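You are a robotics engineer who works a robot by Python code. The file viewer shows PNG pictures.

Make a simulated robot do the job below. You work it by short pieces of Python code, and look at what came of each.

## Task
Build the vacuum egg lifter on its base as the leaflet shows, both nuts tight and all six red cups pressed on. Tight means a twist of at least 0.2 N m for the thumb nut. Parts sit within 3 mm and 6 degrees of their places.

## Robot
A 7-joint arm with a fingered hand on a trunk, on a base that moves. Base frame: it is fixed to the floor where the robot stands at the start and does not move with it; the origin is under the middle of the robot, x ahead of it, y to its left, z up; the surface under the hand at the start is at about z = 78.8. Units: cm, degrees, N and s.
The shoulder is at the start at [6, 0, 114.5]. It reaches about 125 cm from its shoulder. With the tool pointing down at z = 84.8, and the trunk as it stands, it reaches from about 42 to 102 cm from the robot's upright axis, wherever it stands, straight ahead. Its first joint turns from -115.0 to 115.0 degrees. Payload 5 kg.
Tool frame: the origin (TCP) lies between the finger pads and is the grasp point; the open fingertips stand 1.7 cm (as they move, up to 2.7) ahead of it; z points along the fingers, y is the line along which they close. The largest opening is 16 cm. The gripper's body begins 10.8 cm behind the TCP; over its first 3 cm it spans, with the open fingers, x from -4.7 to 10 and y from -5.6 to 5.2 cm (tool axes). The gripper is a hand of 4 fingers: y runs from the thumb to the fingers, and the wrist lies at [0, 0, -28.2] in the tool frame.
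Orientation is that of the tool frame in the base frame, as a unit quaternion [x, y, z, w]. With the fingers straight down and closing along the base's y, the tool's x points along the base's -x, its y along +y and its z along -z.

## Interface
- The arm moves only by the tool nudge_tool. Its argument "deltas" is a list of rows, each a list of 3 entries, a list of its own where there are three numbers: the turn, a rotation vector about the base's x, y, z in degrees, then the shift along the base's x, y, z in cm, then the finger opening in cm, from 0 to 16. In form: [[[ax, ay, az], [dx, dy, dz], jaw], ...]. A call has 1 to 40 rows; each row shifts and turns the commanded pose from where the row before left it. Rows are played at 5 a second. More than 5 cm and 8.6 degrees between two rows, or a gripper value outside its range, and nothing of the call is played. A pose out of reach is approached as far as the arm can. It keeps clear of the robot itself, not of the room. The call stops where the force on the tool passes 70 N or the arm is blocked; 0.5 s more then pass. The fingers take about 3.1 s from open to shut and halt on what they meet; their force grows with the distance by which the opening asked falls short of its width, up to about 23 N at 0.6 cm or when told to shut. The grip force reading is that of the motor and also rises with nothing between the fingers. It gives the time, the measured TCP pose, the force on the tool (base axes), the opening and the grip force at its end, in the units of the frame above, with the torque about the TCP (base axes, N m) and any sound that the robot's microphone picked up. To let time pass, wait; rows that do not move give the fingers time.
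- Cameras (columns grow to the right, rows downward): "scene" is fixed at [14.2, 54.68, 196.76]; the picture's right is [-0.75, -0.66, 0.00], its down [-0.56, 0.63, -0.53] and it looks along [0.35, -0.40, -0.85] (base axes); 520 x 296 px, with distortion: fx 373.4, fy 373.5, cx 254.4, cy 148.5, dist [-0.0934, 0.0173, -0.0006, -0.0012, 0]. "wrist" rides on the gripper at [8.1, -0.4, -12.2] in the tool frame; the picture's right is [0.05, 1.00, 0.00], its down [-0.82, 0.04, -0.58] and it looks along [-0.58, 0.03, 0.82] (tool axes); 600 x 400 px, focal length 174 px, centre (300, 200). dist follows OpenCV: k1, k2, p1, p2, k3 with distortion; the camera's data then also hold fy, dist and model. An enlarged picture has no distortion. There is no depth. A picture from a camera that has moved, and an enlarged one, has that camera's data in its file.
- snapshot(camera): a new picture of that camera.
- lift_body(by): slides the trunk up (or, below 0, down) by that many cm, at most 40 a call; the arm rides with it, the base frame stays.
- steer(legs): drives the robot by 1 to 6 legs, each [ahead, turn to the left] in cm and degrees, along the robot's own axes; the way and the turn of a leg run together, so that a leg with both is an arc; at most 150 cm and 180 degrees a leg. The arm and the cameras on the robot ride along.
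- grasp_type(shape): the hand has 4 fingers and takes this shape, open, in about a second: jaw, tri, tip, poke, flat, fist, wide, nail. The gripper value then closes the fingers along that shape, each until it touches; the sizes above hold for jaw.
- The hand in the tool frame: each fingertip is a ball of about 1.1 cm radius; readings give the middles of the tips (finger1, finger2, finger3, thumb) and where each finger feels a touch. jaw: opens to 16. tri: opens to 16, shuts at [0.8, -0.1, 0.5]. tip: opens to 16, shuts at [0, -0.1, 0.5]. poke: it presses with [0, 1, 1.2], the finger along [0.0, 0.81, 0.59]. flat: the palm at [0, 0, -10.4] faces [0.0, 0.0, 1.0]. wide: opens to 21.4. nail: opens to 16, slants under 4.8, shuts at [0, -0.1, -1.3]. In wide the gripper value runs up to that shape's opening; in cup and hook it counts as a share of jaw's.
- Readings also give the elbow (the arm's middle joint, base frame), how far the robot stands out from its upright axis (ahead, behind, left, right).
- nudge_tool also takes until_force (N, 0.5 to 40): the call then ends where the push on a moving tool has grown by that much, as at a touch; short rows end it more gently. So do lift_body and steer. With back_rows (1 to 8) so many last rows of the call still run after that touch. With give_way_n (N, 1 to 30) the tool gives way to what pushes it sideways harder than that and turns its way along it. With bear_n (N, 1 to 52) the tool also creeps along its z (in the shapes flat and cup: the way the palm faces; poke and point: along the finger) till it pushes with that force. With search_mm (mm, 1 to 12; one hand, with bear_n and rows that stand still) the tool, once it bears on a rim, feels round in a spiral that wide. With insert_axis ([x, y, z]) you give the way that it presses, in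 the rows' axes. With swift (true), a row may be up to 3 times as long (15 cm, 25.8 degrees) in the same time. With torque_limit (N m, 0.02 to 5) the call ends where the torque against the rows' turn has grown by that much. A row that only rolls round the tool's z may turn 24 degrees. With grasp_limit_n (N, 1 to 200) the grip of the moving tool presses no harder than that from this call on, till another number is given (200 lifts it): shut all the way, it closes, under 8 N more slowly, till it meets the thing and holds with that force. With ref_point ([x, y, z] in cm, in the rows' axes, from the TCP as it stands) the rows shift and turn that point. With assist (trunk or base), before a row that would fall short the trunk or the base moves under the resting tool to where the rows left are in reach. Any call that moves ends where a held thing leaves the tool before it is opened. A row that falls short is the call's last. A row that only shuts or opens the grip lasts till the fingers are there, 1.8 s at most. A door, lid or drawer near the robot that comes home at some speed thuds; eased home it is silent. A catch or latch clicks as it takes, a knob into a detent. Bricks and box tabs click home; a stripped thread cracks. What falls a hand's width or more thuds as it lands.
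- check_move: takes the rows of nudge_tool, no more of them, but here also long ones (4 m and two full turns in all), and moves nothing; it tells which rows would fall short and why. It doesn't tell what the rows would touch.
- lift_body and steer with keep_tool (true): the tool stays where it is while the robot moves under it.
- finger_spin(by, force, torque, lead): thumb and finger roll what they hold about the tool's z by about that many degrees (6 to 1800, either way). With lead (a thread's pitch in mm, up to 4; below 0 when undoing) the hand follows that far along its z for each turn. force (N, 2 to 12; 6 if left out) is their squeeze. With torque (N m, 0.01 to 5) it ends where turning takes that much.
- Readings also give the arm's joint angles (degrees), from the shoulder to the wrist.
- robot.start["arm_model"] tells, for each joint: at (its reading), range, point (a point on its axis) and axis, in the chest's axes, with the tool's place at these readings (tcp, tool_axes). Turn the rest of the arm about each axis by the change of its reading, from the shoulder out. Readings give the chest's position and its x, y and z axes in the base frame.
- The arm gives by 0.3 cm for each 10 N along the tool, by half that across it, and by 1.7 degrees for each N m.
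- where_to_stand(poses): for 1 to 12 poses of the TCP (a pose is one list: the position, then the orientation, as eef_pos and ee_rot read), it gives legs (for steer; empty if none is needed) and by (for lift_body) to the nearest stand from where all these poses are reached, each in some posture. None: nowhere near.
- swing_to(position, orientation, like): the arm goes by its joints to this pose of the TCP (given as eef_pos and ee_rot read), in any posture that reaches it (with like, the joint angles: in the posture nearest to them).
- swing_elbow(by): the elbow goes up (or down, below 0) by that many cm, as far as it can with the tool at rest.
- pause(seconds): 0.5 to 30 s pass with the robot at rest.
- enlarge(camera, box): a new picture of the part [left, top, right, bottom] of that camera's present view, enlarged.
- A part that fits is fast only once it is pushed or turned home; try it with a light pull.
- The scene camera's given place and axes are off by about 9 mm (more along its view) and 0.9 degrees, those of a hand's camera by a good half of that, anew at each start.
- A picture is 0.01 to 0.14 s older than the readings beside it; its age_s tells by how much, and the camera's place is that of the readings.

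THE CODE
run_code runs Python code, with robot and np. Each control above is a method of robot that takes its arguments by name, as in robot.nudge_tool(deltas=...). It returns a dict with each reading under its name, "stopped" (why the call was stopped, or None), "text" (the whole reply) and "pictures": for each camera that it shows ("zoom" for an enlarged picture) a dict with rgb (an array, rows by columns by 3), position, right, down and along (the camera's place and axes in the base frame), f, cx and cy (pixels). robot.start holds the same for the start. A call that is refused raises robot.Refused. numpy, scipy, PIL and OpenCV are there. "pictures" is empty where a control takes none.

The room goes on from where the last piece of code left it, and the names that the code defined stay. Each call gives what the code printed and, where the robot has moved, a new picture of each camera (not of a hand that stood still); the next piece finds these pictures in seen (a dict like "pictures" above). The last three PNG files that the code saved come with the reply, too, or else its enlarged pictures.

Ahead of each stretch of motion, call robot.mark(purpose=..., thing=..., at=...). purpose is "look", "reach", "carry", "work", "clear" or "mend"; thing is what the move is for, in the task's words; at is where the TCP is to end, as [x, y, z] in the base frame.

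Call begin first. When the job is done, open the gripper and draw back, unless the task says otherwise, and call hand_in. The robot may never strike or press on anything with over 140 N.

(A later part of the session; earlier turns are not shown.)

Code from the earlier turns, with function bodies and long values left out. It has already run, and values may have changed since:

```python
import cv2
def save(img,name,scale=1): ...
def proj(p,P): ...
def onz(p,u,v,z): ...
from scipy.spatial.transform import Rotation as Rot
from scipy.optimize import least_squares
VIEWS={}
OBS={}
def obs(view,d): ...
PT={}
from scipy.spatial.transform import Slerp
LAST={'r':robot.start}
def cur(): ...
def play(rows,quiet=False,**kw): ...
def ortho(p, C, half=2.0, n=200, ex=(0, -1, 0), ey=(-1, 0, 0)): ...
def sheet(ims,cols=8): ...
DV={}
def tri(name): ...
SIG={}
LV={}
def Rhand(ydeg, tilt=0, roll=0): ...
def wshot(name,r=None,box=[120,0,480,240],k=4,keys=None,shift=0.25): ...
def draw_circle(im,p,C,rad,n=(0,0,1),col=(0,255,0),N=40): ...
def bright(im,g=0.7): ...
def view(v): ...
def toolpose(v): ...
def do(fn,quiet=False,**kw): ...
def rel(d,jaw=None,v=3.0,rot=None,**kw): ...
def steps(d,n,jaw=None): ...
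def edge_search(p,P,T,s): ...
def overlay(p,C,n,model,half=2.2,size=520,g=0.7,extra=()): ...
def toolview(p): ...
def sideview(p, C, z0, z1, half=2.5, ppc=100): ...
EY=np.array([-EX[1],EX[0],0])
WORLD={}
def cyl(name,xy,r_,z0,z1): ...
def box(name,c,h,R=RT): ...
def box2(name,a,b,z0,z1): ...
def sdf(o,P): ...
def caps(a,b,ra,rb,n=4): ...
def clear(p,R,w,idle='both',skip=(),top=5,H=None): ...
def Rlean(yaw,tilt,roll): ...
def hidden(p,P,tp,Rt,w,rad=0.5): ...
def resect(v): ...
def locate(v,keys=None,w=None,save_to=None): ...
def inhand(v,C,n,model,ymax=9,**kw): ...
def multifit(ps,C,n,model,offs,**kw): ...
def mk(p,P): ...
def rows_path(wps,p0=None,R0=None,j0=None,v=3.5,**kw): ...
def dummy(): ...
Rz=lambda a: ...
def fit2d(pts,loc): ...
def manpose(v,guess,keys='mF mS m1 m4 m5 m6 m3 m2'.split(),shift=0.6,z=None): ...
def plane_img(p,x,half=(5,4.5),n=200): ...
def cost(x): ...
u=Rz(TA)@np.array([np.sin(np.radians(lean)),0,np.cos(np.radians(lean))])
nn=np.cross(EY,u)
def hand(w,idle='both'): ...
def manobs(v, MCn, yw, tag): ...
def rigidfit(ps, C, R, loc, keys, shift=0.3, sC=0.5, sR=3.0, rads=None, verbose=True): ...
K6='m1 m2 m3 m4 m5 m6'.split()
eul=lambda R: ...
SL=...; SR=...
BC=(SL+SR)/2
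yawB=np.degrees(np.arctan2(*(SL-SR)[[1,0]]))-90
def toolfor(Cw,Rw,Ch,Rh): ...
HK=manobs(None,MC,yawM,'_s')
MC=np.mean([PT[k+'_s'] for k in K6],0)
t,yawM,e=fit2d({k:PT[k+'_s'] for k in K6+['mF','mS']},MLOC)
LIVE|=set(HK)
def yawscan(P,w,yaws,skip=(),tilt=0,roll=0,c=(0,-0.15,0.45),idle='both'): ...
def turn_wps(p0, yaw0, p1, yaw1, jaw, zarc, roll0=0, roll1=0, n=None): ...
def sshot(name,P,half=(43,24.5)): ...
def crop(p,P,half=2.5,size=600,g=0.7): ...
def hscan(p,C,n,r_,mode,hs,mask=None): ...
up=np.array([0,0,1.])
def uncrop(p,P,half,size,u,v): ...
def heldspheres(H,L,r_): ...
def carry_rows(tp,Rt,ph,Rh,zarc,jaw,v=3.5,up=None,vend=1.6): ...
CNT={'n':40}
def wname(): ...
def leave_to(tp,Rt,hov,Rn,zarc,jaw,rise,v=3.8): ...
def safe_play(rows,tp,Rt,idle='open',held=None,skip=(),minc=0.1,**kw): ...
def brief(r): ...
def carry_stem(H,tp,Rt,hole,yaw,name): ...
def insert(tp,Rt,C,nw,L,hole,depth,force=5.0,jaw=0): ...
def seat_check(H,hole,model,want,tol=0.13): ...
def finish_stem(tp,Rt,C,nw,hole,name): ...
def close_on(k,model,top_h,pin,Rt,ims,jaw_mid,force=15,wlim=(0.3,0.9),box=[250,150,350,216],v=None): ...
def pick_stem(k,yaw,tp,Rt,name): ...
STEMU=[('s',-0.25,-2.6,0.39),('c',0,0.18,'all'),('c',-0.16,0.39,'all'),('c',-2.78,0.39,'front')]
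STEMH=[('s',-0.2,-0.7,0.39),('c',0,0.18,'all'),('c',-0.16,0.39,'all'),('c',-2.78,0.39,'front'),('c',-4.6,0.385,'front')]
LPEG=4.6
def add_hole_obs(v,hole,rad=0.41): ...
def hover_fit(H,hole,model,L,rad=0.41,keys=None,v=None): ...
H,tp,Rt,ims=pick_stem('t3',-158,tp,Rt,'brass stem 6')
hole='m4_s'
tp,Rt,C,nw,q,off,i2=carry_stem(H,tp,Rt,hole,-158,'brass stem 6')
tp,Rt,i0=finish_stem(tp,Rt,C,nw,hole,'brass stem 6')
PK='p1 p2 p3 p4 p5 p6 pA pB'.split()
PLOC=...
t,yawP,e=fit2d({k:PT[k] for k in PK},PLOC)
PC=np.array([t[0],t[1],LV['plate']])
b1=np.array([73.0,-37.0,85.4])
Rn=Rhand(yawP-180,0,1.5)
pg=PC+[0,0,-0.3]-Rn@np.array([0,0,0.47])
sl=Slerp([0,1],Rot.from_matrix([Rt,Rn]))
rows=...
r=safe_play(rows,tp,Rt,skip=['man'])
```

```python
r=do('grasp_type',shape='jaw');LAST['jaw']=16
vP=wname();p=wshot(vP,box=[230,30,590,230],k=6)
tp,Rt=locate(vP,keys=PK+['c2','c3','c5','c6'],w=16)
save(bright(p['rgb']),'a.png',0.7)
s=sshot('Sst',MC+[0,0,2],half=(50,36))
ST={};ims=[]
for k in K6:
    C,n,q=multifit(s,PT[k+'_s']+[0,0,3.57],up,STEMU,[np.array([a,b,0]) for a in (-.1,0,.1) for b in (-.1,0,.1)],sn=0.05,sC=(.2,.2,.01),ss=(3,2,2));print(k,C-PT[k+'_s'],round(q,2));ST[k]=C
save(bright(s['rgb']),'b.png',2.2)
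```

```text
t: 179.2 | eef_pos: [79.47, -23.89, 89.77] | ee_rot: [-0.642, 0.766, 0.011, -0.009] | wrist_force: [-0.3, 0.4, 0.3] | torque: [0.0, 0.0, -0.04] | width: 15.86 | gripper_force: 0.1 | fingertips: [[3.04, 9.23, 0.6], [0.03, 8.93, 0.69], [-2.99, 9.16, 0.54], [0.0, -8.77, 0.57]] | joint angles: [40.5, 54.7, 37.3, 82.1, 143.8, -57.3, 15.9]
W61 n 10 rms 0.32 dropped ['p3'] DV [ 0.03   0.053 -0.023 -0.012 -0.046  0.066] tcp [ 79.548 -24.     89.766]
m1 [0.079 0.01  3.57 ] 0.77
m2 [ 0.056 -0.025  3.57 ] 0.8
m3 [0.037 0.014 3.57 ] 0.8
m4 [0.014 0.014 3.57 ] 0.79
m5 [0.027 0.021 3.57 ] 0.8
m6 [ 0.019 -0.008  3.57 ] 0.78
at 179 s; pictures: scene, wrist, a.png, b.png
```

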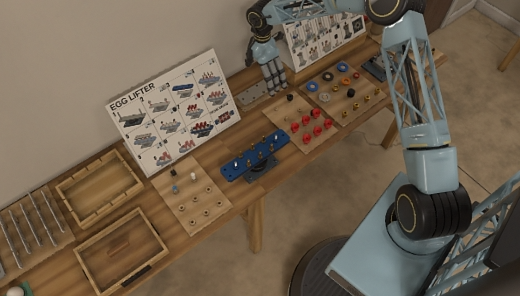

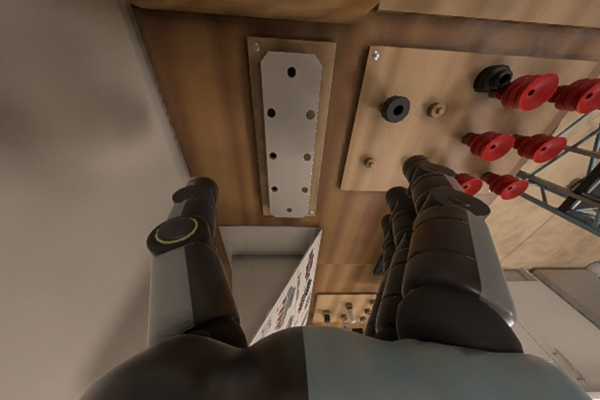

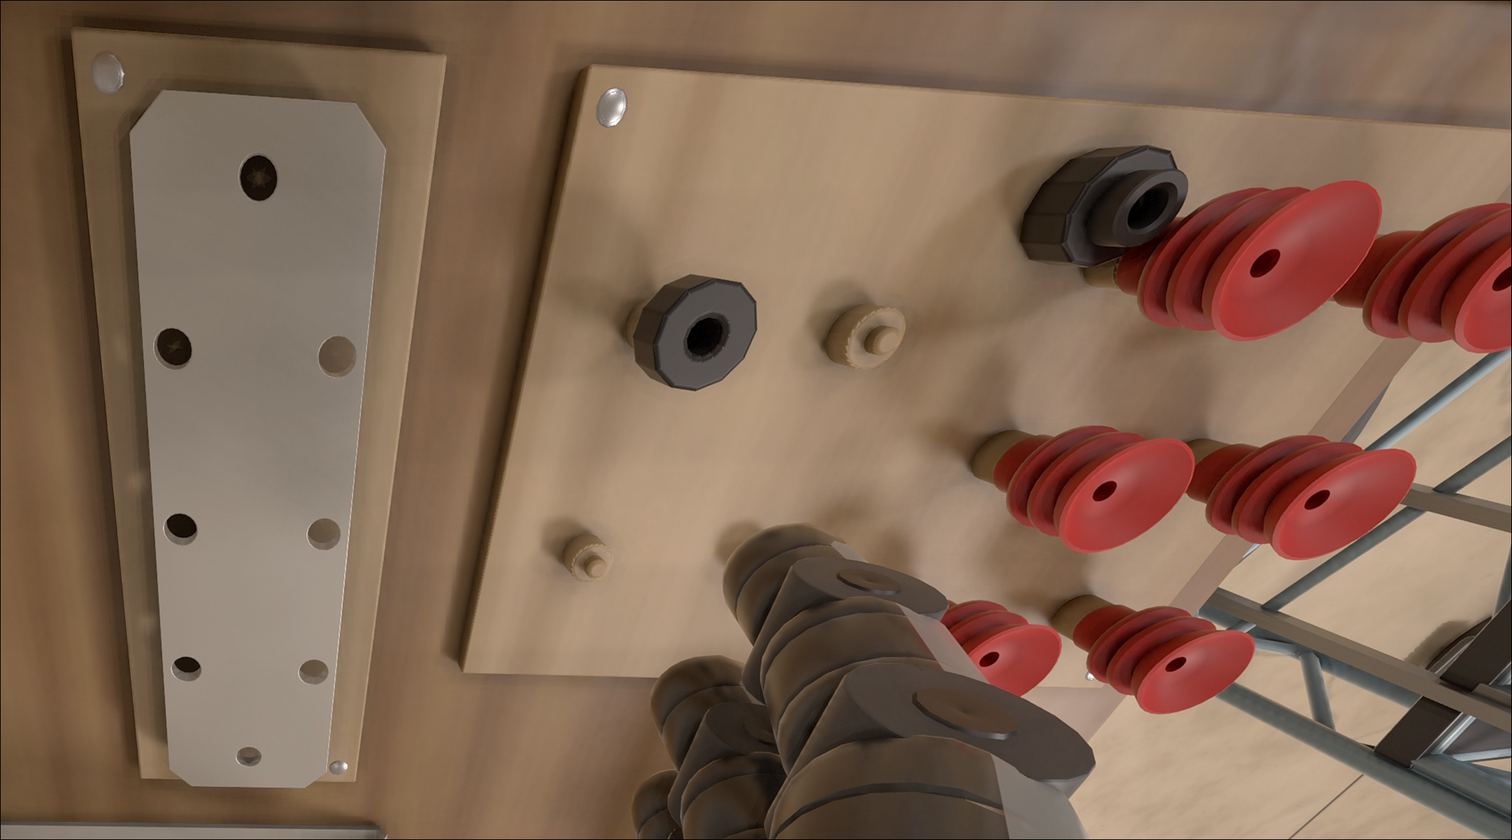

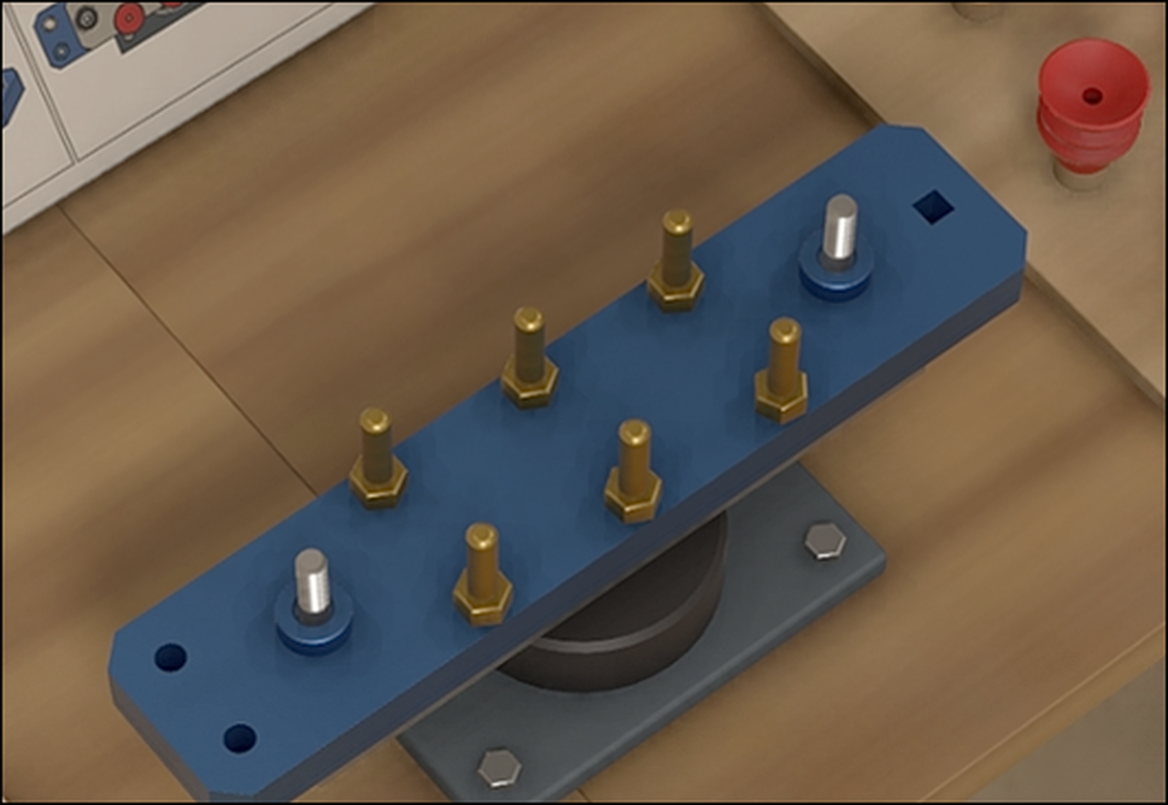

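```python
p=view(vP)
for uv in ((130,132),(162,90),(356,103),(385,150)): print((onz(p,uv[0]/.7,uv[1]/.7,PC[2])-PC)@Rz(yawP))
w=view('W2');E=PC+Rz(yawP)@[-3.0,5,0]
im=bright(ortho(w,E+[0,0,-0.5],(2,1.2),800,ex=-EY,ey=(0,0,-1))).copy()
for z in np.arange(-0.8,0.3,0.1):
    y=int((0.7-z)*200);cv2.line(im,(0,y),(30,y),(0,255,0),1);cv2.putText(im,f'{z:.1f}',(32,y+4),0,0.4,(255,255,0),1)
save(im,'b.png')
Rn=Rhand(yawP-180,0,1.5);pg=PC+[0,0,-0.3]-Rn@np.array([0,0,0.47])
rows=rows_path([(pg+[0,0,3.6],Rn,8.2),(pg+[0,0,2.6],Rn,7.4)],p0=tp,R0=Rt)
r=safe_play(rows,tp,Rt,'jaw');brief(r)
v=wname();p=wshot(v,box=[230,30,400,260],k=6);tp,Rt=locate(v,keys=PK)
save(bright(p['rgb']),'a.png',0.5)
```

```text
[ 2.993 -9.514  0.   ]
[  2.216 -10.297   0.   ]
[ -2.191 -10.297   0.   ]
[-2.959 -9.482  0.   ]
11 [(1.48, ('thumbtip', 'plate'), 10), (1.6, ('fingertip', 'plate'), 10), (1.6, ('idle1', 'plate'), 10)] every row is in reach
{'t': 181.9, 'eef_pos': [80.51, -24.33, 83.54], 'wrist_force': [0.2, 0.7, -1.0], 'width': 7.74, 'gripper_force': 7.6}
W62 n 7 rms 0.96 dropped [] DV [-0.069 -0.025  0.064  0.023 -0.078  0.039] tcp [ 80.712 -24.371  83.468]
at 182 s; pictures: scene, wrist, b.png, a.png
```

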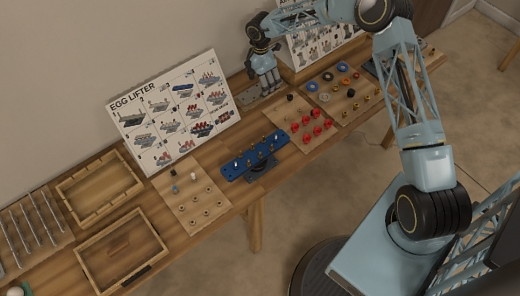

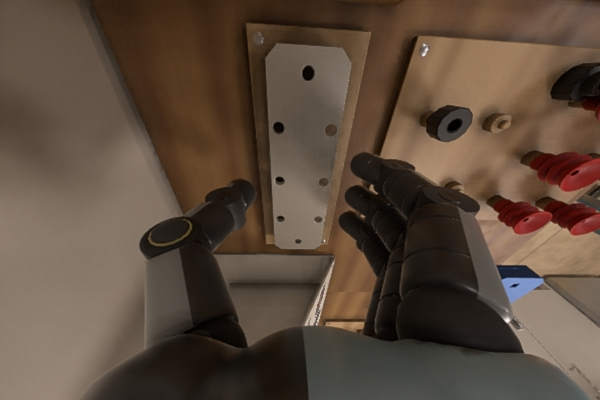

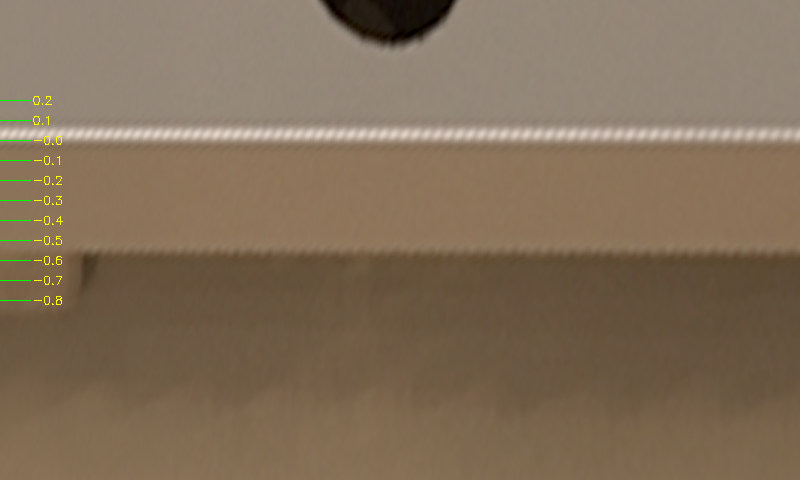

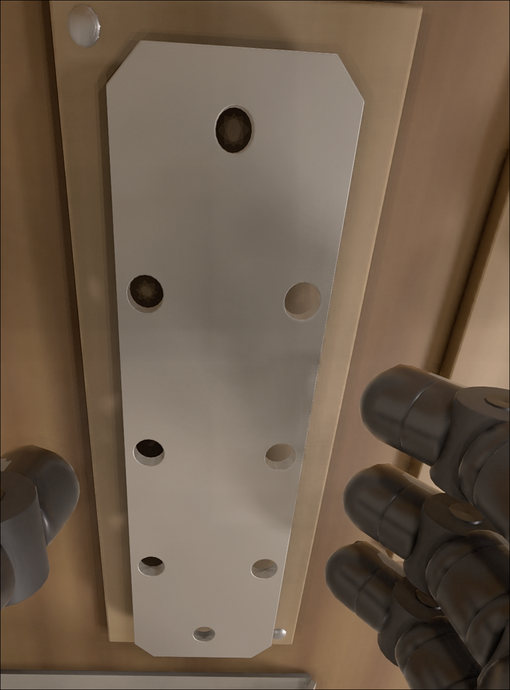

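```python
Rn=Rhand(yawP-180,0,2.0);pg=PC+[0,0,-0.36]-Rn@np.array([0,0.03,0.49]);print(pg)
rows=rows_path([(pg+[0,0,1.5],Rn,7.1),(pg,Rn,7.0,0.6)],p0=tp,R0=Rt)
r=play(rows,quiet=True,until_force=3);brief(r)
v=wname();p=wshot(v,box=[230,30,400,260],k=6)
pt=toolview(VIEWS[v]);Cp,Rp_=rigidfit(pt,(PC-pg)@Rn,Rn.T@Rz(yawP),PLOC,'p1 p2 p4 p5 p6 pA'.split(),shift=0.3);print(Cp,eul(Rp_@(Rn.T@Rz(yawP)).T))
if not r['stopped'] and abs(Cp[2]-0.13)<0.17 and abs(Cp[1])<0.4:
    r=play([[[0,0,0],[0,0,0],5.0]],grasp_limit_n=18)
    robot.mark(purpose='carry',thing='steel plate onto the stems',at=[59.5,2.2,87.0])
    r=play(steps([0,0,1.5],4)+steps([0,0,0],2))
    v=wname();p=wshot(v,box=[230,30,400,260],k=6)
    Cp,Rp_=rigidfit(toolview(VIEWS[v]),Cp,Rp_,PLOC,PK,shift=0.3);print(Cp,eul(Rp_@(Rn.T@Rz(yawP)).T))
save(bright(p['rgb']),'a.png',0.6)
```

```text
[ 80.695 -24.431  80.793]
{'t': 183.7, 'eef_pos': [80.55, -24.4, 80.64], 'wrist_force': [0.0, 0.5, 0.0], 'width': 7.11, 'gripper_force': 0.1}
[(0, 'p1'), (0, 'p2'), (0, 'p4'), (0, 'p5')] rms px 0.04
[-0.09  -0.003  0.057] [ 0.147  0.139 -0.028]
t: 184.9 | eef_pos: [80.6, -24.51, 80.65] | ee_rot: [-0.642, 0.767, 0.013, -0.012] | wrist_force: [2.3, -0.9, -0.2] | mean force: [0.11, -0.14, 0.23] | torque: [0.01, -0.03, 0.04] | width: 5.51 | gripper_force: 18.1 | fingertips: [[2.96, 3.74, 0.54], [0.06, 3.77, 0.65], [-2.98, 3.75, 0.58], [0.0, -3.92, 0.35]] | touch: [[3.06, 2.91, 0.66], [-0.06, 2.86, 0.63], [-2.97, 2.92, 0.57], [0.02, -3.29, 0.63]] | joint angles: [38.5, 62.4, 34.8, 78.5, 140.6, -53.6, 16.8]
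t: 186.2 | eef_pos: [80.54, -24.4, 82.16] | ee_rot: [-0.642, 0.767, 0.015, -0.012] | wrist_force: [1.1, 0.5, -1.2] | mean force: [-0.02, 0.0, -1.62] | torque: [-0.03, 0.0, 0.02] | width: 5.53 | gripper_force: 18.3 | fingertips: [[2.96, 3.74, 0.54], [0.06, 3.77, 0.65], [-2.98, 3.75, 0.58], [0.0, -3.92, 0.35]] | touch: [[3.04, 2.89, 0.59], [-0.02, 2.95, 0.72], [-3.03, 2.88, 0.61], [0.04, -3.09, 0.47]] | joint angles: [38.9, 61.2, 35.4, 79.0, 141.0, -54.5, 16.7]
[(0, 'p1'), (0, 'p2'), (0, 'p3'), (0, 'p4'), (0, 'p5'), (0, 'p6'), (0, 'pB')] rms px 0.79
[-0.123 -0.025  0.045] [ 0.134 -0.057 -0.178]
at 186 s; pictures: scene, wrist, a.png
```

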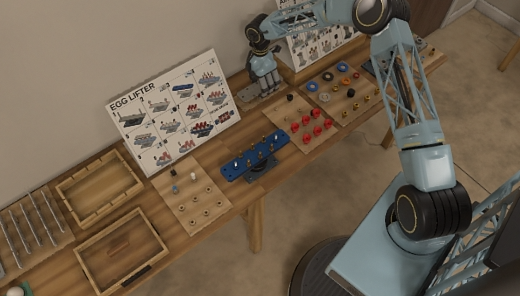

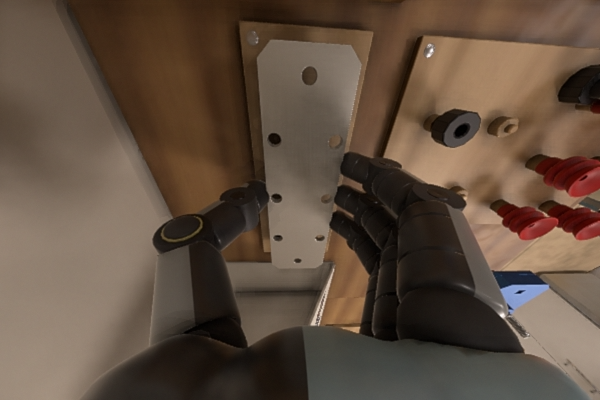

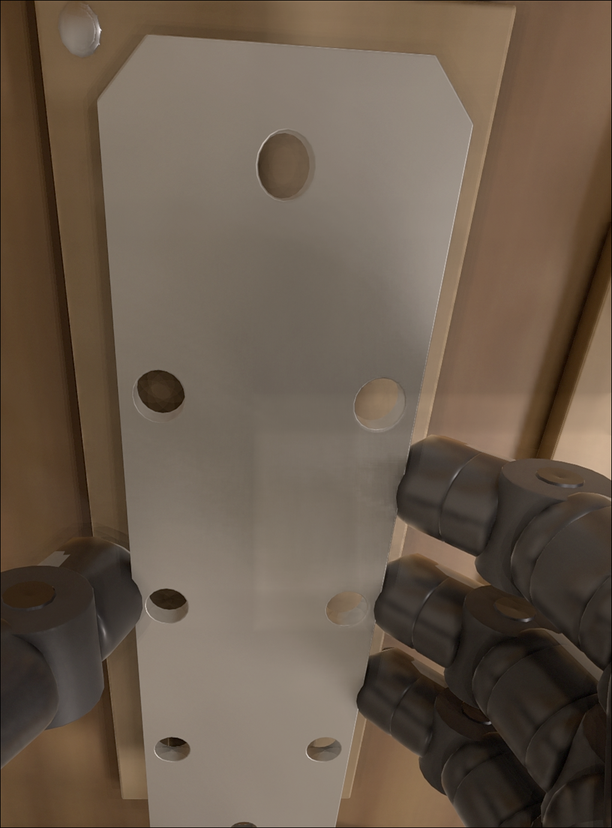

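```python
BCm=np.mean([ST[k] for k in K6],0);print(BCm,BC,MC)
tgt=np.array([BC[0],BC[1],90.2])
tp=pg+[0,0,1.45];Rt=Rn
ph,Rh=toolfor(tgt,Rz(yawB),Cp,Rp_);print(ph)
heldP=(5.6,[list(Cp+Rp_@[a,b,-0.3])+[0.35] for a in (-2.7,0,2.7) for b in np.linspace(-10,10,11)])
WORLD.pop('plate',None)
rows=rows_path([(tp+[-1.5,0.3,3.5],None,5.0),([72,-20,91],None,5.0),([62.5,-3,92.3],Rh,5.0),(ph+[0.2,-0.4,1.0],Rh,5.0),(ph,Rh,5.0,1.5)],p0=tp,R0=Rt,v=3.0,round_=0.3)
r=safe_play(rows,tp,Rt,'jaw',held=heldP);brief(r)
v=wname();p=wshot(v,box=[200,0,420,300],k=6)
s=sshot('S'+v[1:],tgt,half=(50,36))
save(bright(p['rgb']),'a.png',0.6);save(bright(s['rgb']),'b.png',2.2)
```

```text
[59.498  2.231 89.102] [59.512  2.194 88.78 ] [59.469  2.192 85.524]
[59.466  2.077 90.246]
16 [(0.19, ('fingertip', 'st_m5_s'), 15), (0.24, ('thumbtip', 'st_m2_s'), 15), (0.5, ('held', 'st_m5_s'), 15)] every row is in reach
{'t': 189.8, 'eef_pos': [59.36, 2.22, 90.25], 'wrist_force': [-1.3, -0.2, -2.8], 'width': 5.52, 'gripper_force': 18.2, 'touch': [[3.02, 2.97, 0.57], [0.07, 2.94, 0.6], [-3.04, 2.88, 0.62], [0.01, -3.09, 0.43]]}
at 190 s; pictures: scene, wrist, a.png, b.png
```

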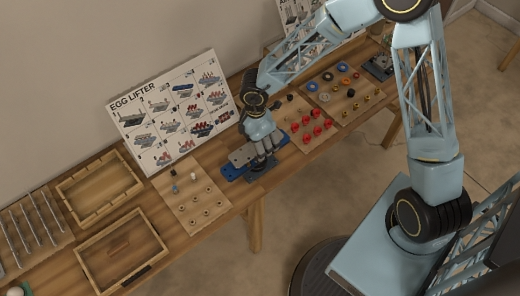

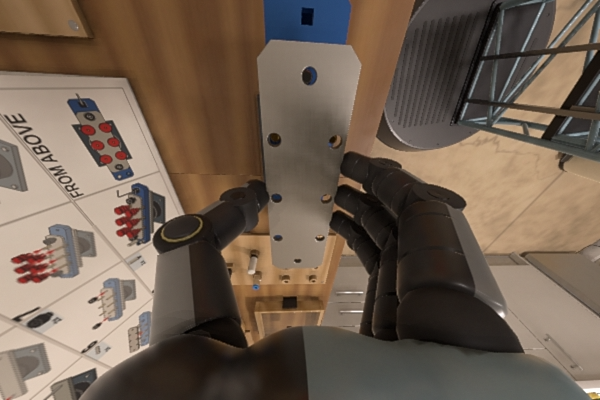

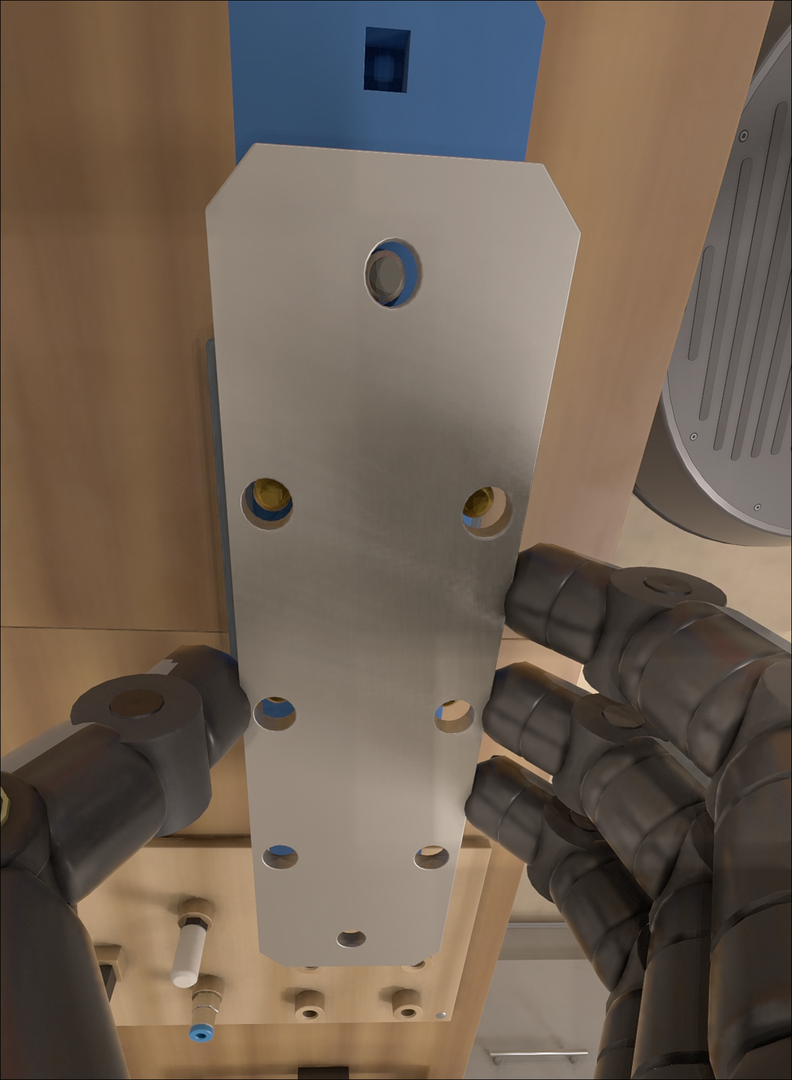

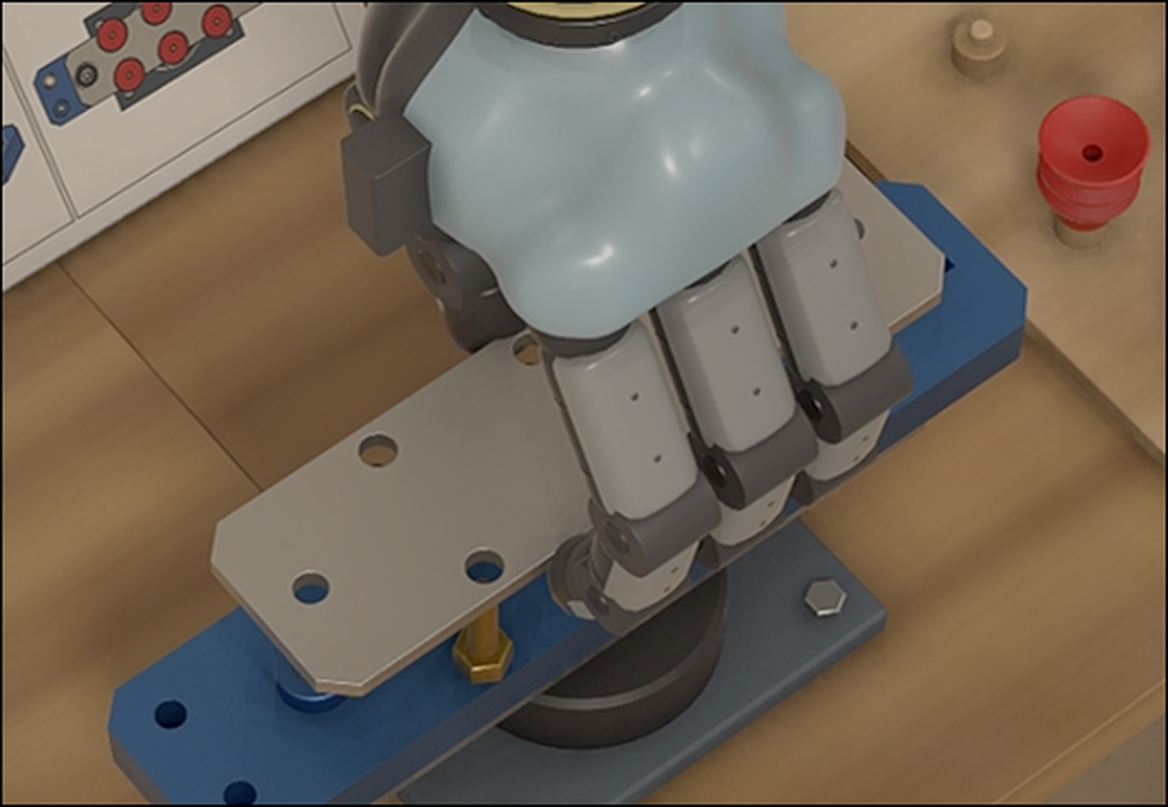

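```python
def fitrigid(ps,C,R,Pl,Tl,sC=(.3,.3,.3),sR=(1,1,1),ss=(6,4,3,2,2),masks=None):
    ps=[dict(p,f32=[p['rgb'][...,c].astype(np.float32) for c in range(3)]) for p in ps];C=np.array(C,float);C0=C.copy();R0=R.copy();x=np.zeros(6)
    for s in ss:
        data=[]
        for i,p in enumerate(ps):
            k=masks[i](Pl) if masks and masks[i] else np.ones(len(Pl),bool)
            data.append((p,Pl[k])+edge_search(p,C+Pl[k]@R.T,Tl[k]@R.T,s))
        def o_(x):
            R2=Rot.from_rotvec(np.radians(x[3:])).as_matrix()@R0
            return np.concatenate([((proj(p,C0+x[:3]+Q@R2.T)-q)*N).sum(1)*w/max(0.5,s/4) for p,Q,q,N,w in data])
        def f(x):
            o=o_(x);return np.concatenate([np.sign(o)*np.sqrt(np.log1p(o*o)),x[:3]/np.array(sC),x[3:]/np.array(sR)])
        x=least_squares(f,x,x_scale=[.02]*3+[.2]*3).x;C=C0+x[:3];R=Rot.from_rotvec(np.radians(x[3:])).as_matrix()@R0
    w=np.concatenate([d[4] for d in data])
    return C,R,float(((np.abs(o_(x))<1.5)&(w>0.3)).mean())
def circ_pts(c,r_,N=36):
    th=np.linspace(0,2*np.pi,N,endpoint=False);return np.array(c)+r_*np.stack([np.cos(th),np.sin(th),0*th],1),np.stack([-np.sin(th),np.cos(th),0*th],1)
def poly_pts(V,step=0.25,closed=True):
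    V=np.array(V,float);P=[];T=[]
    for a,b in zip(V,np.roll(V,-1,0)) if closed else zip(V[:-1],V[1:]):
        n=max(2,int(np.linalg.norm(b-a)/step));t=(np.arange(n)[:,None]+.5)/n;P.append(a+t*(b-a));T.append(np.tile((b-a)/np.linalg.norm(b-a),(n,1)))
    return np.vstack(P),np.vstack(T)
parts=[circ_pts(PLOC[k],0.445 if k in('pA','pB') else 0.487) for k in PK]+[poly_pts([(2.99,9.5,0),(2.2,10.29,0),(-2.2,10.29,0),(-2.99,9.5,0),(-2.99,-9.5,0),(-2.2,-10.29,0),(2.2,-10.29,0),(2.99,-9.5,0)])]
PL=np.vstack([a for a,b in parts]);TL=np.vstack([b for a,b in parts])
PT['msq_s']=MC+Rz(yawM)@[0,-12.3,0]
for k in K6: PT['top_'+k]=PT[k+'_s']+[0.02,0.02,3.57]
PT['SLt']=SL;PT['SRt']=SR
obs(v,{k:np.array(uv)/.6 for k,uv in dict(msq_s=(386.5,59.5),SRt=(385,273),top_m3=(270,494),sln=(441,1015)).items()})
print(resect(v),DV[v]);tp,Rt=toolpose(v);print(tp)
Ch,Rhh,q=fitrigid([toolview(VIEWS[v])],Cp,Rp_,PL,TL);print(Ch,eul(Rhh@Rp_.T),q)
Cw=tp+Rt@Ch;Rw=Rt@Rhh;print('wrist',Cw-tgt,eul(Rw@Rz(yawB).T))
C2,R2,q=fitrigid([s],Cw,Rw,PL,TL,sC=(.2,.2,.02),sR=(.05,.05,.5),masks=[lambda P:(P[:,1]>2.5)&~((P[:,0]<-2.9))|((P[:,1]<-9.4))]);print('scene',C2-tgt,eul(R2@Rz(yawB).T),q)
p=view(v);im=bright(p['rgb'])
for uv in proj(p,Cw+PL@Rw.T): cv2.circle(im,(int(uv[0]),int(uv[1])),1,(0,255,0),-1)
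draw_circle(im,p,SR,0.29,col=(255,0,0))
for k in K6: draw_circle(im,p,PT['top_'+k],0.18,col=(255,0,0),N=16)
save(im[300:1300,300:1000],'a.png',1.2)
```

```text
{'sln': np.float64(0.40651565097394987), 'msq_s': np.float64(13.457307053220536), 'SRt': np.float64(1.0908013983517915), 'top_m3': np.float64(5.020709126912751)} [ 0.02  -0.016  0.02  -0.017 -0.01   0.055]
[59.407  2.118 90.18 ]
[-0.125 -0.038  0.041] [-0.229 -0.01   0.087] 0.6204081632653061
wrist [-0.046  0.04  -0.062] [0.116 0.279 0.057]
scene [-0.055 -0.025 -0.038] [0.043 0.255 0.004] 0.956989247311828
at 190 s; pictures: a.png
```

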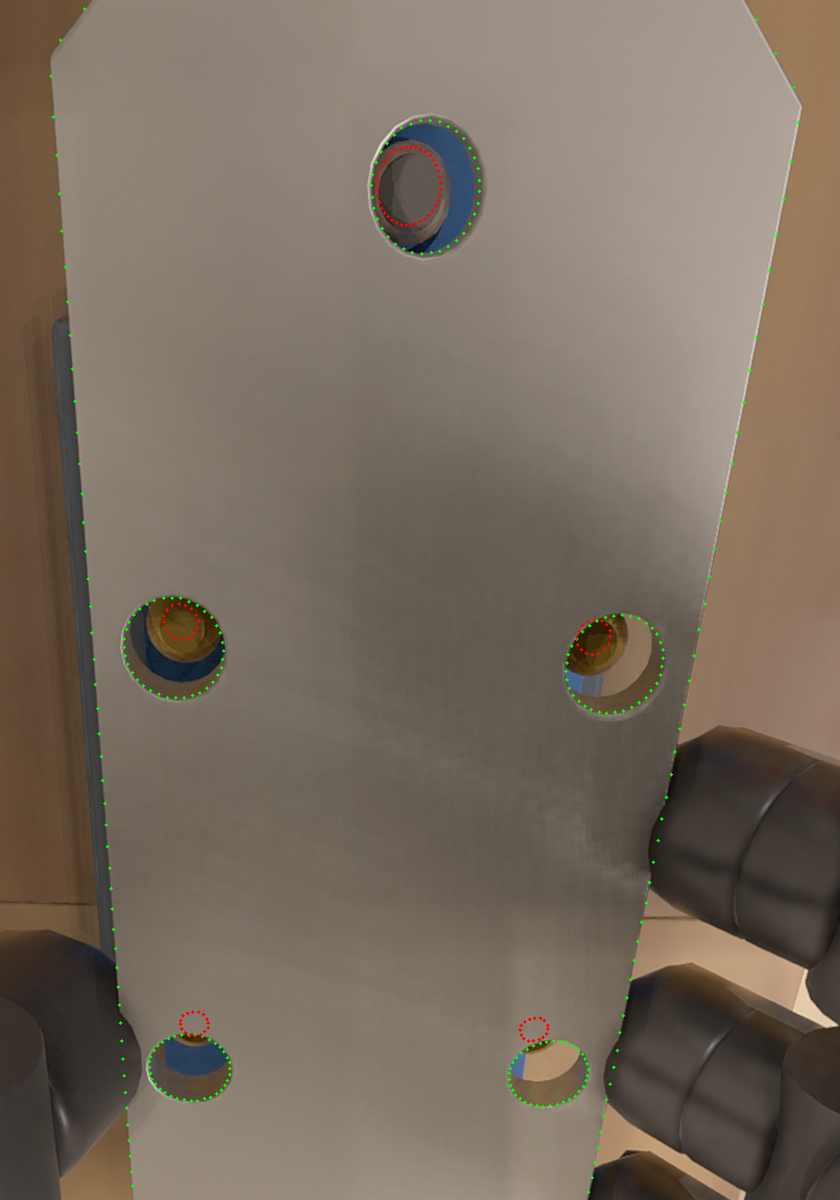

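```python
r=play([[[-0.05,-0.25,-0.03],[0.05,0.0,-0.2],5.0]]+steps([0,0,-1.0],5)+steps([0,0,-1.8],4)+steps([0,0,-0.8],4),until_force=5)
v=wname();p=wshot(v,box=[200,0,420,300],k=4)
save(bright(p['rgb']),'a.png',0.8)
```

```text
t: 193.1 | eef_pos: [59.44, 2.14, 86.96] | ee_rot: [-0.642, 0.767, 0.015, -0.012] | wrist_force: [-0.3, 0.0, -0.5] | torque: [0.02, 0.0, -0.04] | width: 5.57 | gripper_force: 17.5 | fingertips: [[2.96, 3.74, 0.54], [0.06, 3.77, 0.65], [-2.98, 3.75, 0.58], [0.0, -3.92, 0.35]] | touch: [[3.01, 2.86, 0.64], [0.03, 3.01, 0.58], [-2.97, 2.91, 0.63], [0.01, -2.95, 0.32]] | joint angles: [27.9, 38.3, 36.4, 121.5, 140.9, -34.7, 46.9] | stopped in row 14: the force on the tool changed by as much as was asked; the commanded pose now lies on the row's line, as far along as the tool got
at 193 s; pictures: scene, wrist, a.png
```

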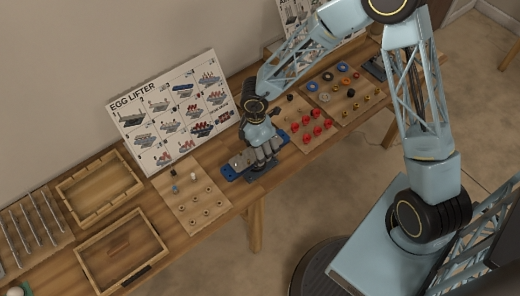

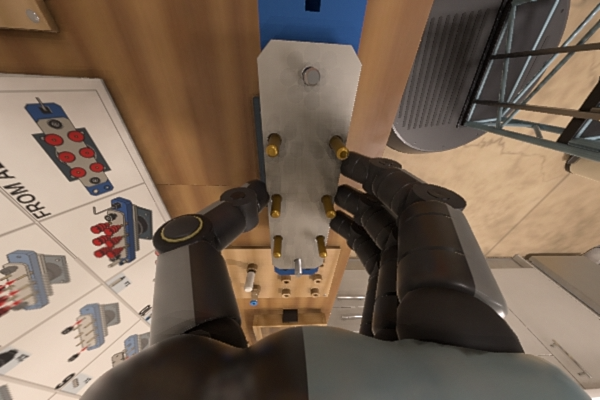

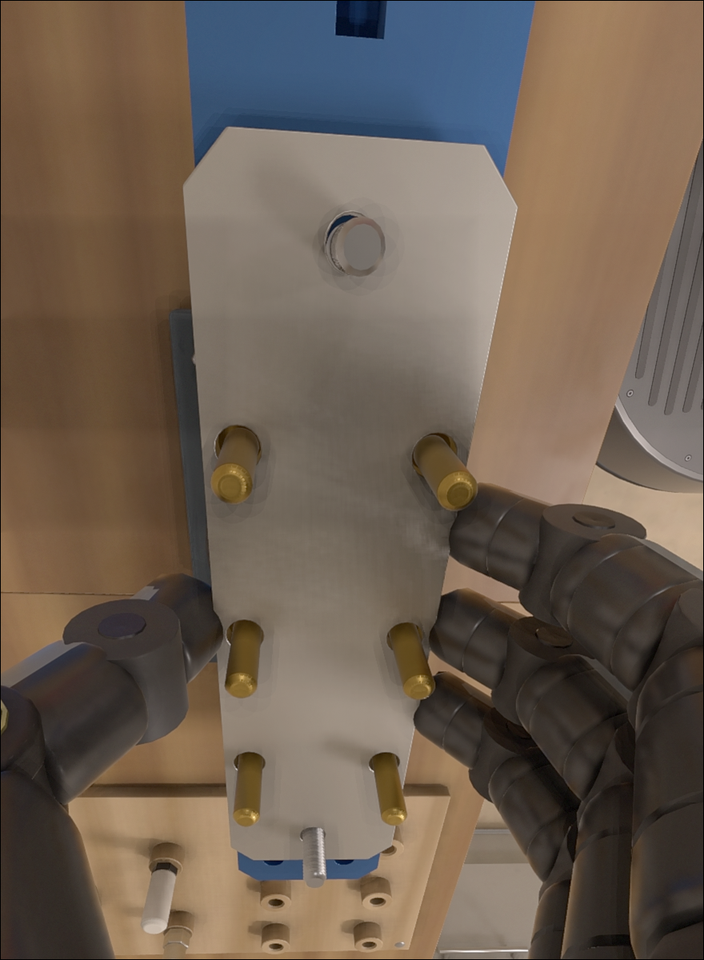

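```python
robot.mark(purpose='clear',thing='steel plate',at=[59.5,1,93])
r=play([[[0,0,0],[0,0,0],7.0]],quiet=True);brief(r)
r=play(rel([0.3,-1.5,6.5],8.5,v=3),quiet=True);brief(r)
vA=wname();p=wshot(vA,box=[200,0,420,300],k=6)
box('plate',[BC[0],BC[1],86.55],[3.0,10.3,0.33],Rz(yawB))
obs('W61',dict(nut2=np.array((1152,207))/.7));obs('W9',dict(nut2=np.array((268,498))/.7));
obs('W16',dict(nut2=np.array((398,1050))/.7))
N2=tri('nut2');print(N2,[np.linalg.norm(proj(view(v_),N2)[0]-OBS['nut2'][v_]).round(1) for v_ in OBS['nut2']]);OBS.pop('nut2')
ims=[sideview(view('W16'),PT['nut1'],77.5,84,2.2,100),sideview(view('W61'),N2,76.5,83,2.2,100),sideview(view('W16'),N2,77.5,84,2.2,100),sideview(view('W2'),PT['nut1'],77.5,84,2.2,100)]
save(sheet(ims,4),'a.png',0.9)
```

```text
{'t': 194.3, 'eef_pos': [59.45, 2.15, 86.94], 'wrist_force': [0.1, 0.0, 0.9], 'mean force': [-0.13, -0.14, 0.43], 'width': 6.94, 'gripper_force': 0.1}
{'t': 195.5, 'eef_pos': [59.73, 0.73, 93.45], 'wrist_force': [0.5, 0.0, -0.1], 'width': 8.32, 'gripper_force': 0.0}
[ 57.276 -29.68   80.96 ] [np.float64(4.4), np.float64(0.2), np.float64(1.2)]
at 195 s; pictures: scene, wrist, a.png
```

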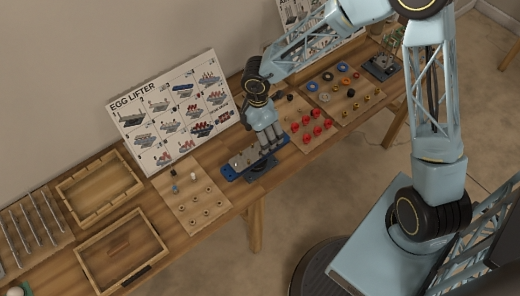

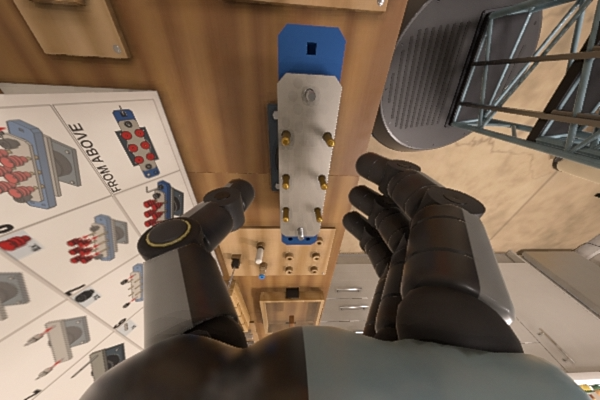

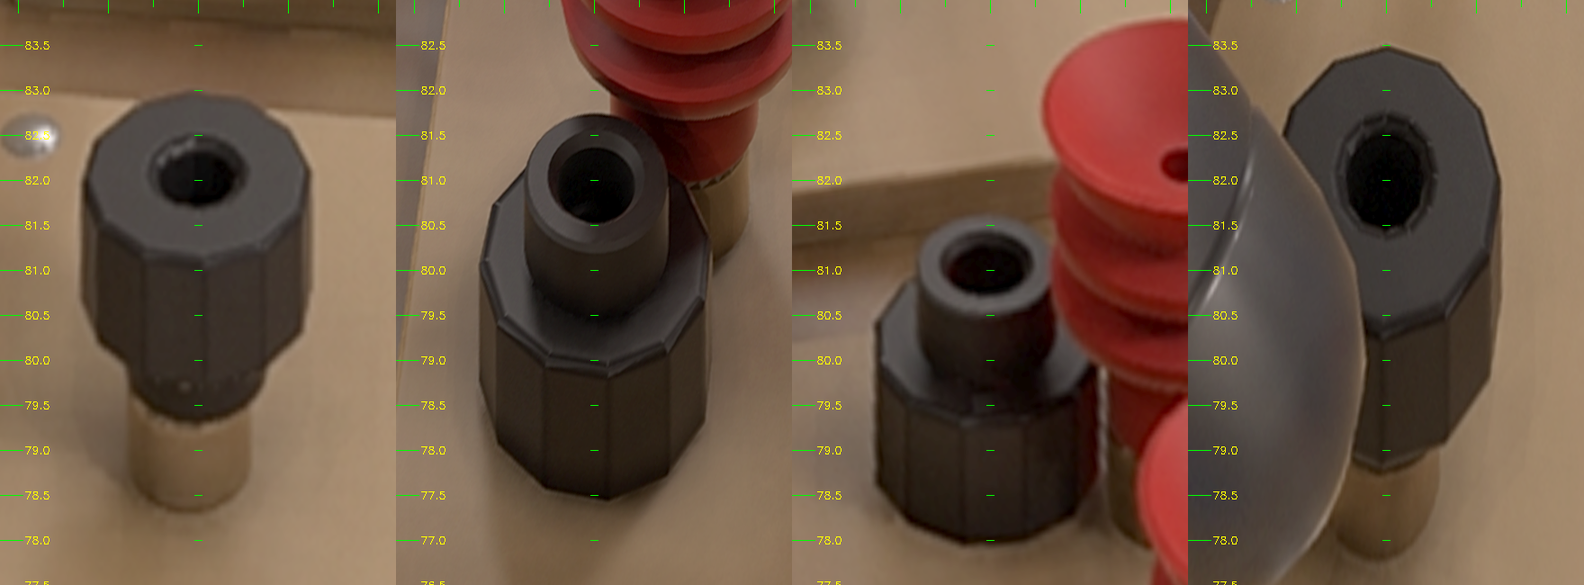

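```python
NUT=[('c',0,0.54,'all'),('c',-0.06,1.28,'all'),('c',-1.35,1.28,'front'),('s',-0.15,-1.3,1.28)]
C,n,q=multifit([view(v_) for v_ in ('W1','W3','W61','W62','S0')][0:1]+[view(v_) for v_ in ('W61','W16','S0')],PT['nut1'],up,NUT,[np.zeros(3),np.array([.05,0,0]),np.array([0,.05,0])],sn=1,sC=(.2,.2,.2),ss=(3,2,2));print(C,n,q);N1=C
ims=[overlay(view(v_),C,n,NUT,2.0,380) for v_ in ('W1','W61','W16','S0')]
NUTD=[('c',0,0.54,'all'),('c',0,0.79,'all'),('c',-0.86,1.28,'front'),('c',-2.14,1.28,'front')]
C,n,q=multifit([view(v_) for v_ in ('W61','W9','W16')],[57.27,-29.68,81.0],up,NUTD,[np.array([a,b,0]) for a in (-.06,.06) for b in (-.06,.06)],sn=1,sC=(.2,.2,.2),ss=(3,2,2));print(C,n,q);N2=C
ims+=[overlay(view(v_),C,n,NUTD,2.0,380) for v_ in ('W61','W9','W16')]
save(sheet(ims,4),'a.png')
cyl('nut2',N2,1.3,78.8,80.2);cyl('nut2n',N2,0.8,78.8,81.0)
print(yawscan(N1-[0,0,0.65],3.6,range(-290,-79,10),skip=['nut1'],roll=2))
print(yawscan([SL[0],SL[1],88.4],3.3,range(-290,-129,10),skip=['studL'],roll=0))
obs(vA,{})
Cw,Rw,q=fitrigid([view(vA),sshot('Spl',BC,half=(50,36))],[BC[0],BC[1],86.87],Rz(yawB),PL[-180:],TL[-180:],sR=(.3,.3,.3));print(Cw,eul(Rw@Rz(yawB).T),q)
```

```text
[ 68.391 -28.406  82.103] [ 0.007 -0.022  1.   ] 0.5872093023255814
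[ 57.333 -29.667  81.084] [ 0.003 -0.022  1.   ] 0.487012987012987
-290:1.13 -280:1.13 -270:1.13 -260:0.49 -250:0.7 -240:0.05 -230:0.01 -220:-1.13 -210:-0.48 -200:-0.94 -190:-1.13 -180:-0.1 -170:-0.92 -160:-0.88 -150:0.04 -140:1.13 -130:0.24 -120:0.18 -110:0.3 -100:0.61 -90:-0.81 -80:-2.77
-290:0.1 -280:0.1 -270:0.1 -260:-0.23 -250:-0.36 -240:-0.21 -230:0.1 -220:0.1 -210:0.1 -200:0.1 -190:0.1 -180:0.1 -170:0.1 -160:0.1 -150:0.1 -140:-0.36 -130:-0.67
[59.435  2.144 87.06 ] [-0.035 -0.75  -0.016] 0.7527777777777778
at 195 s; pictures: a.png
```

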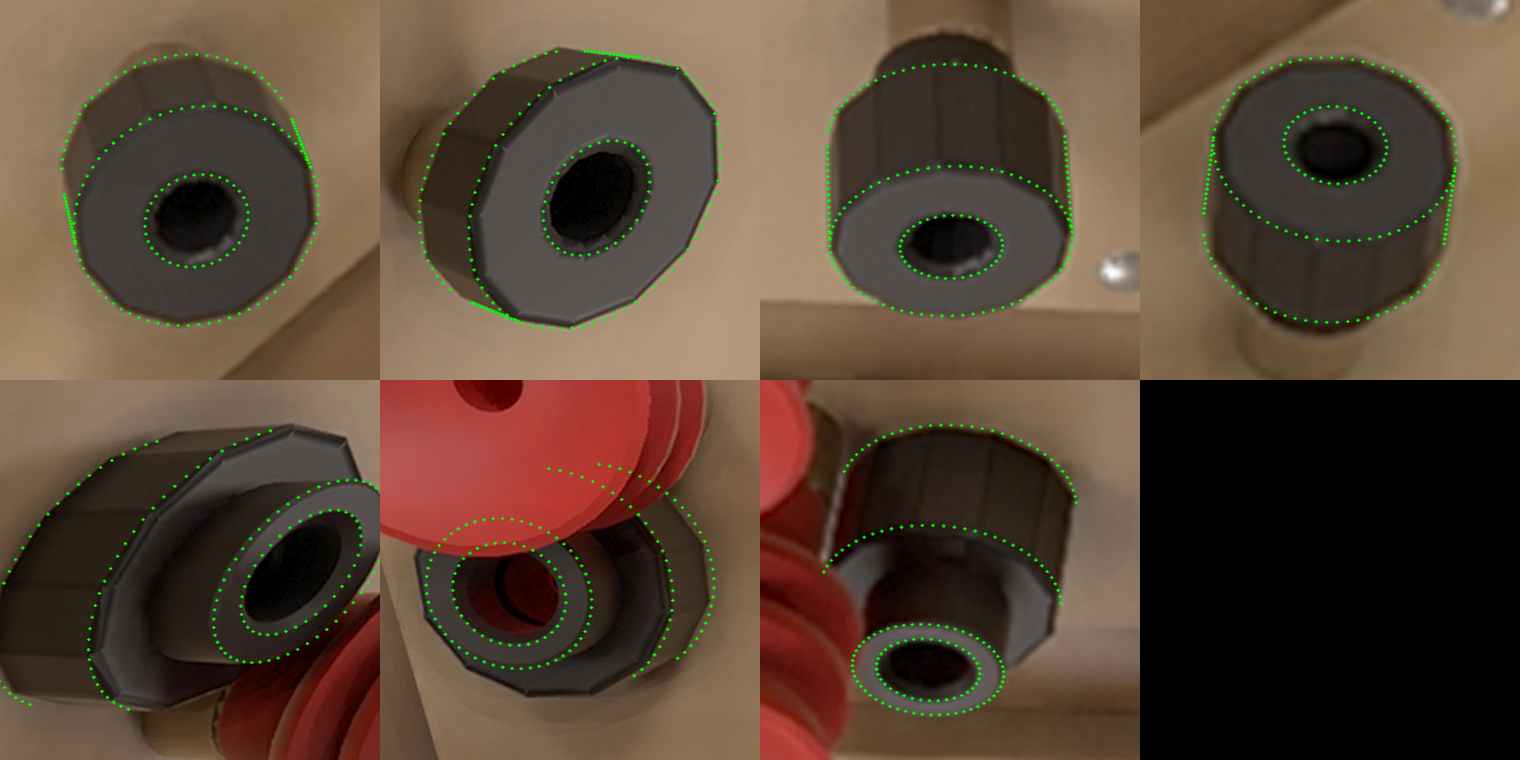

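```python
NUT=[('c',0,0.545,'all'),('c',-0.06,1.29,'all'),('c',-1.35,1.29,'front'),('s',-0.15,-1.3,1.29)]
N1=np.array([68.40,-28.39,82.03]);PINN=np.array([0,-0.1,0.47])
tp,Rt=toolpose(vA)
Rn=Rhand(-140,0,1.5);hov=N1+[0,0,1.9]-Rn@PINN
robot.mark(purpose='reach',thing='thumb nut on its peg',at=(hov-[0,0,2.6]).round(1).tolist())
r=do('grasp_type',shape='tip',quiet=True);LAST['jaw']=16
sl=Slerp([0,1],Rot.from_matrix([Rt,Rn]))
rows=rows_path([([64,-13,94],sl(0.5).as_matrix(),10.5),(hov+[-0.5,1.5,5],Rn,5.5),(hov,Rn,3.7,1.6)],p0=tp,R0=Rt,round_=0.3)
r=safe_play(rows,tp,Rt);brief(r)
v=wname();p=wshot(v,box=[250,135,350,201],k=6);tp,Rt=toolpose(v)
offs=[Rt@np.array([a,b,0]) for a in (-.15,0,.15) for b in (-.15,0,.15)]
C,n,q=multifit(p,N1,up,NUT,offs,sn=0.5,sC=(.3,.3,.02),ss=(4,3,2));ims=[overlay(p,C,n,NUT,2.2,380)];print(C,n,q)
if q>0.45 and np.linalg.norm(C-N1)<0.4:
    d=C-[0,0,0.7]-Rt@PINN-tp
    r=play([[[0,0,0],[d[0],d[1],-0.5],3.6]]+steps([0,0,d[2]+0.5],4,3.6),quiet=True,until_force=4);brief(r)
    v=wname();p=wshot(v,box=[250,150,350,216],k=6);pt=toolview(VIEWS[v]);n0=up@Rt
    C2,n2,q=multifit(pt,PINN+0.7*n0,n0,NUT,[np.array([a,b,0]) for a in (-.12,0,.12) for b in (-.15,0,.15)],sn=0.5,sC=(.2,.2,.03),ss=(3,2,2));print(C2-PINN-0.7*n0,n2,q);ims.append(overlay(pt,C2,n2,NUT,2.2,380))
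save(sheet(ims),'a.png',1.5)
```

```text
16 [(1.17, ('thumbtip', 'nut1'), 15), (1.29, ('fingertip', 'nut1'), 15)] every row is in reach
{'t': 200.1, 'eef_pos': [68.36, -28.51, 84.38], 'wrist_force': [0.3, -0.7, -0.2], 'width': 3.38, 'gripper_force': 0.0}
[ 68.322 -28.405  82.003] [ 0.019 -0.015  1.   ] 0.47368421052631576
{'t': 201.6, 'eef_pos': [68.21, -28.45, 81.83], 'wrist_force': [0.3, -0.3, -0.9], 'width': 3.66, 'gripper_force': 0.1}
[ 0.014 -0.012  0.122] [ 0.004  0.023 -1.   ] 0.4444444444444444
at 202 s; pictures: scene, wrist, a.png
```

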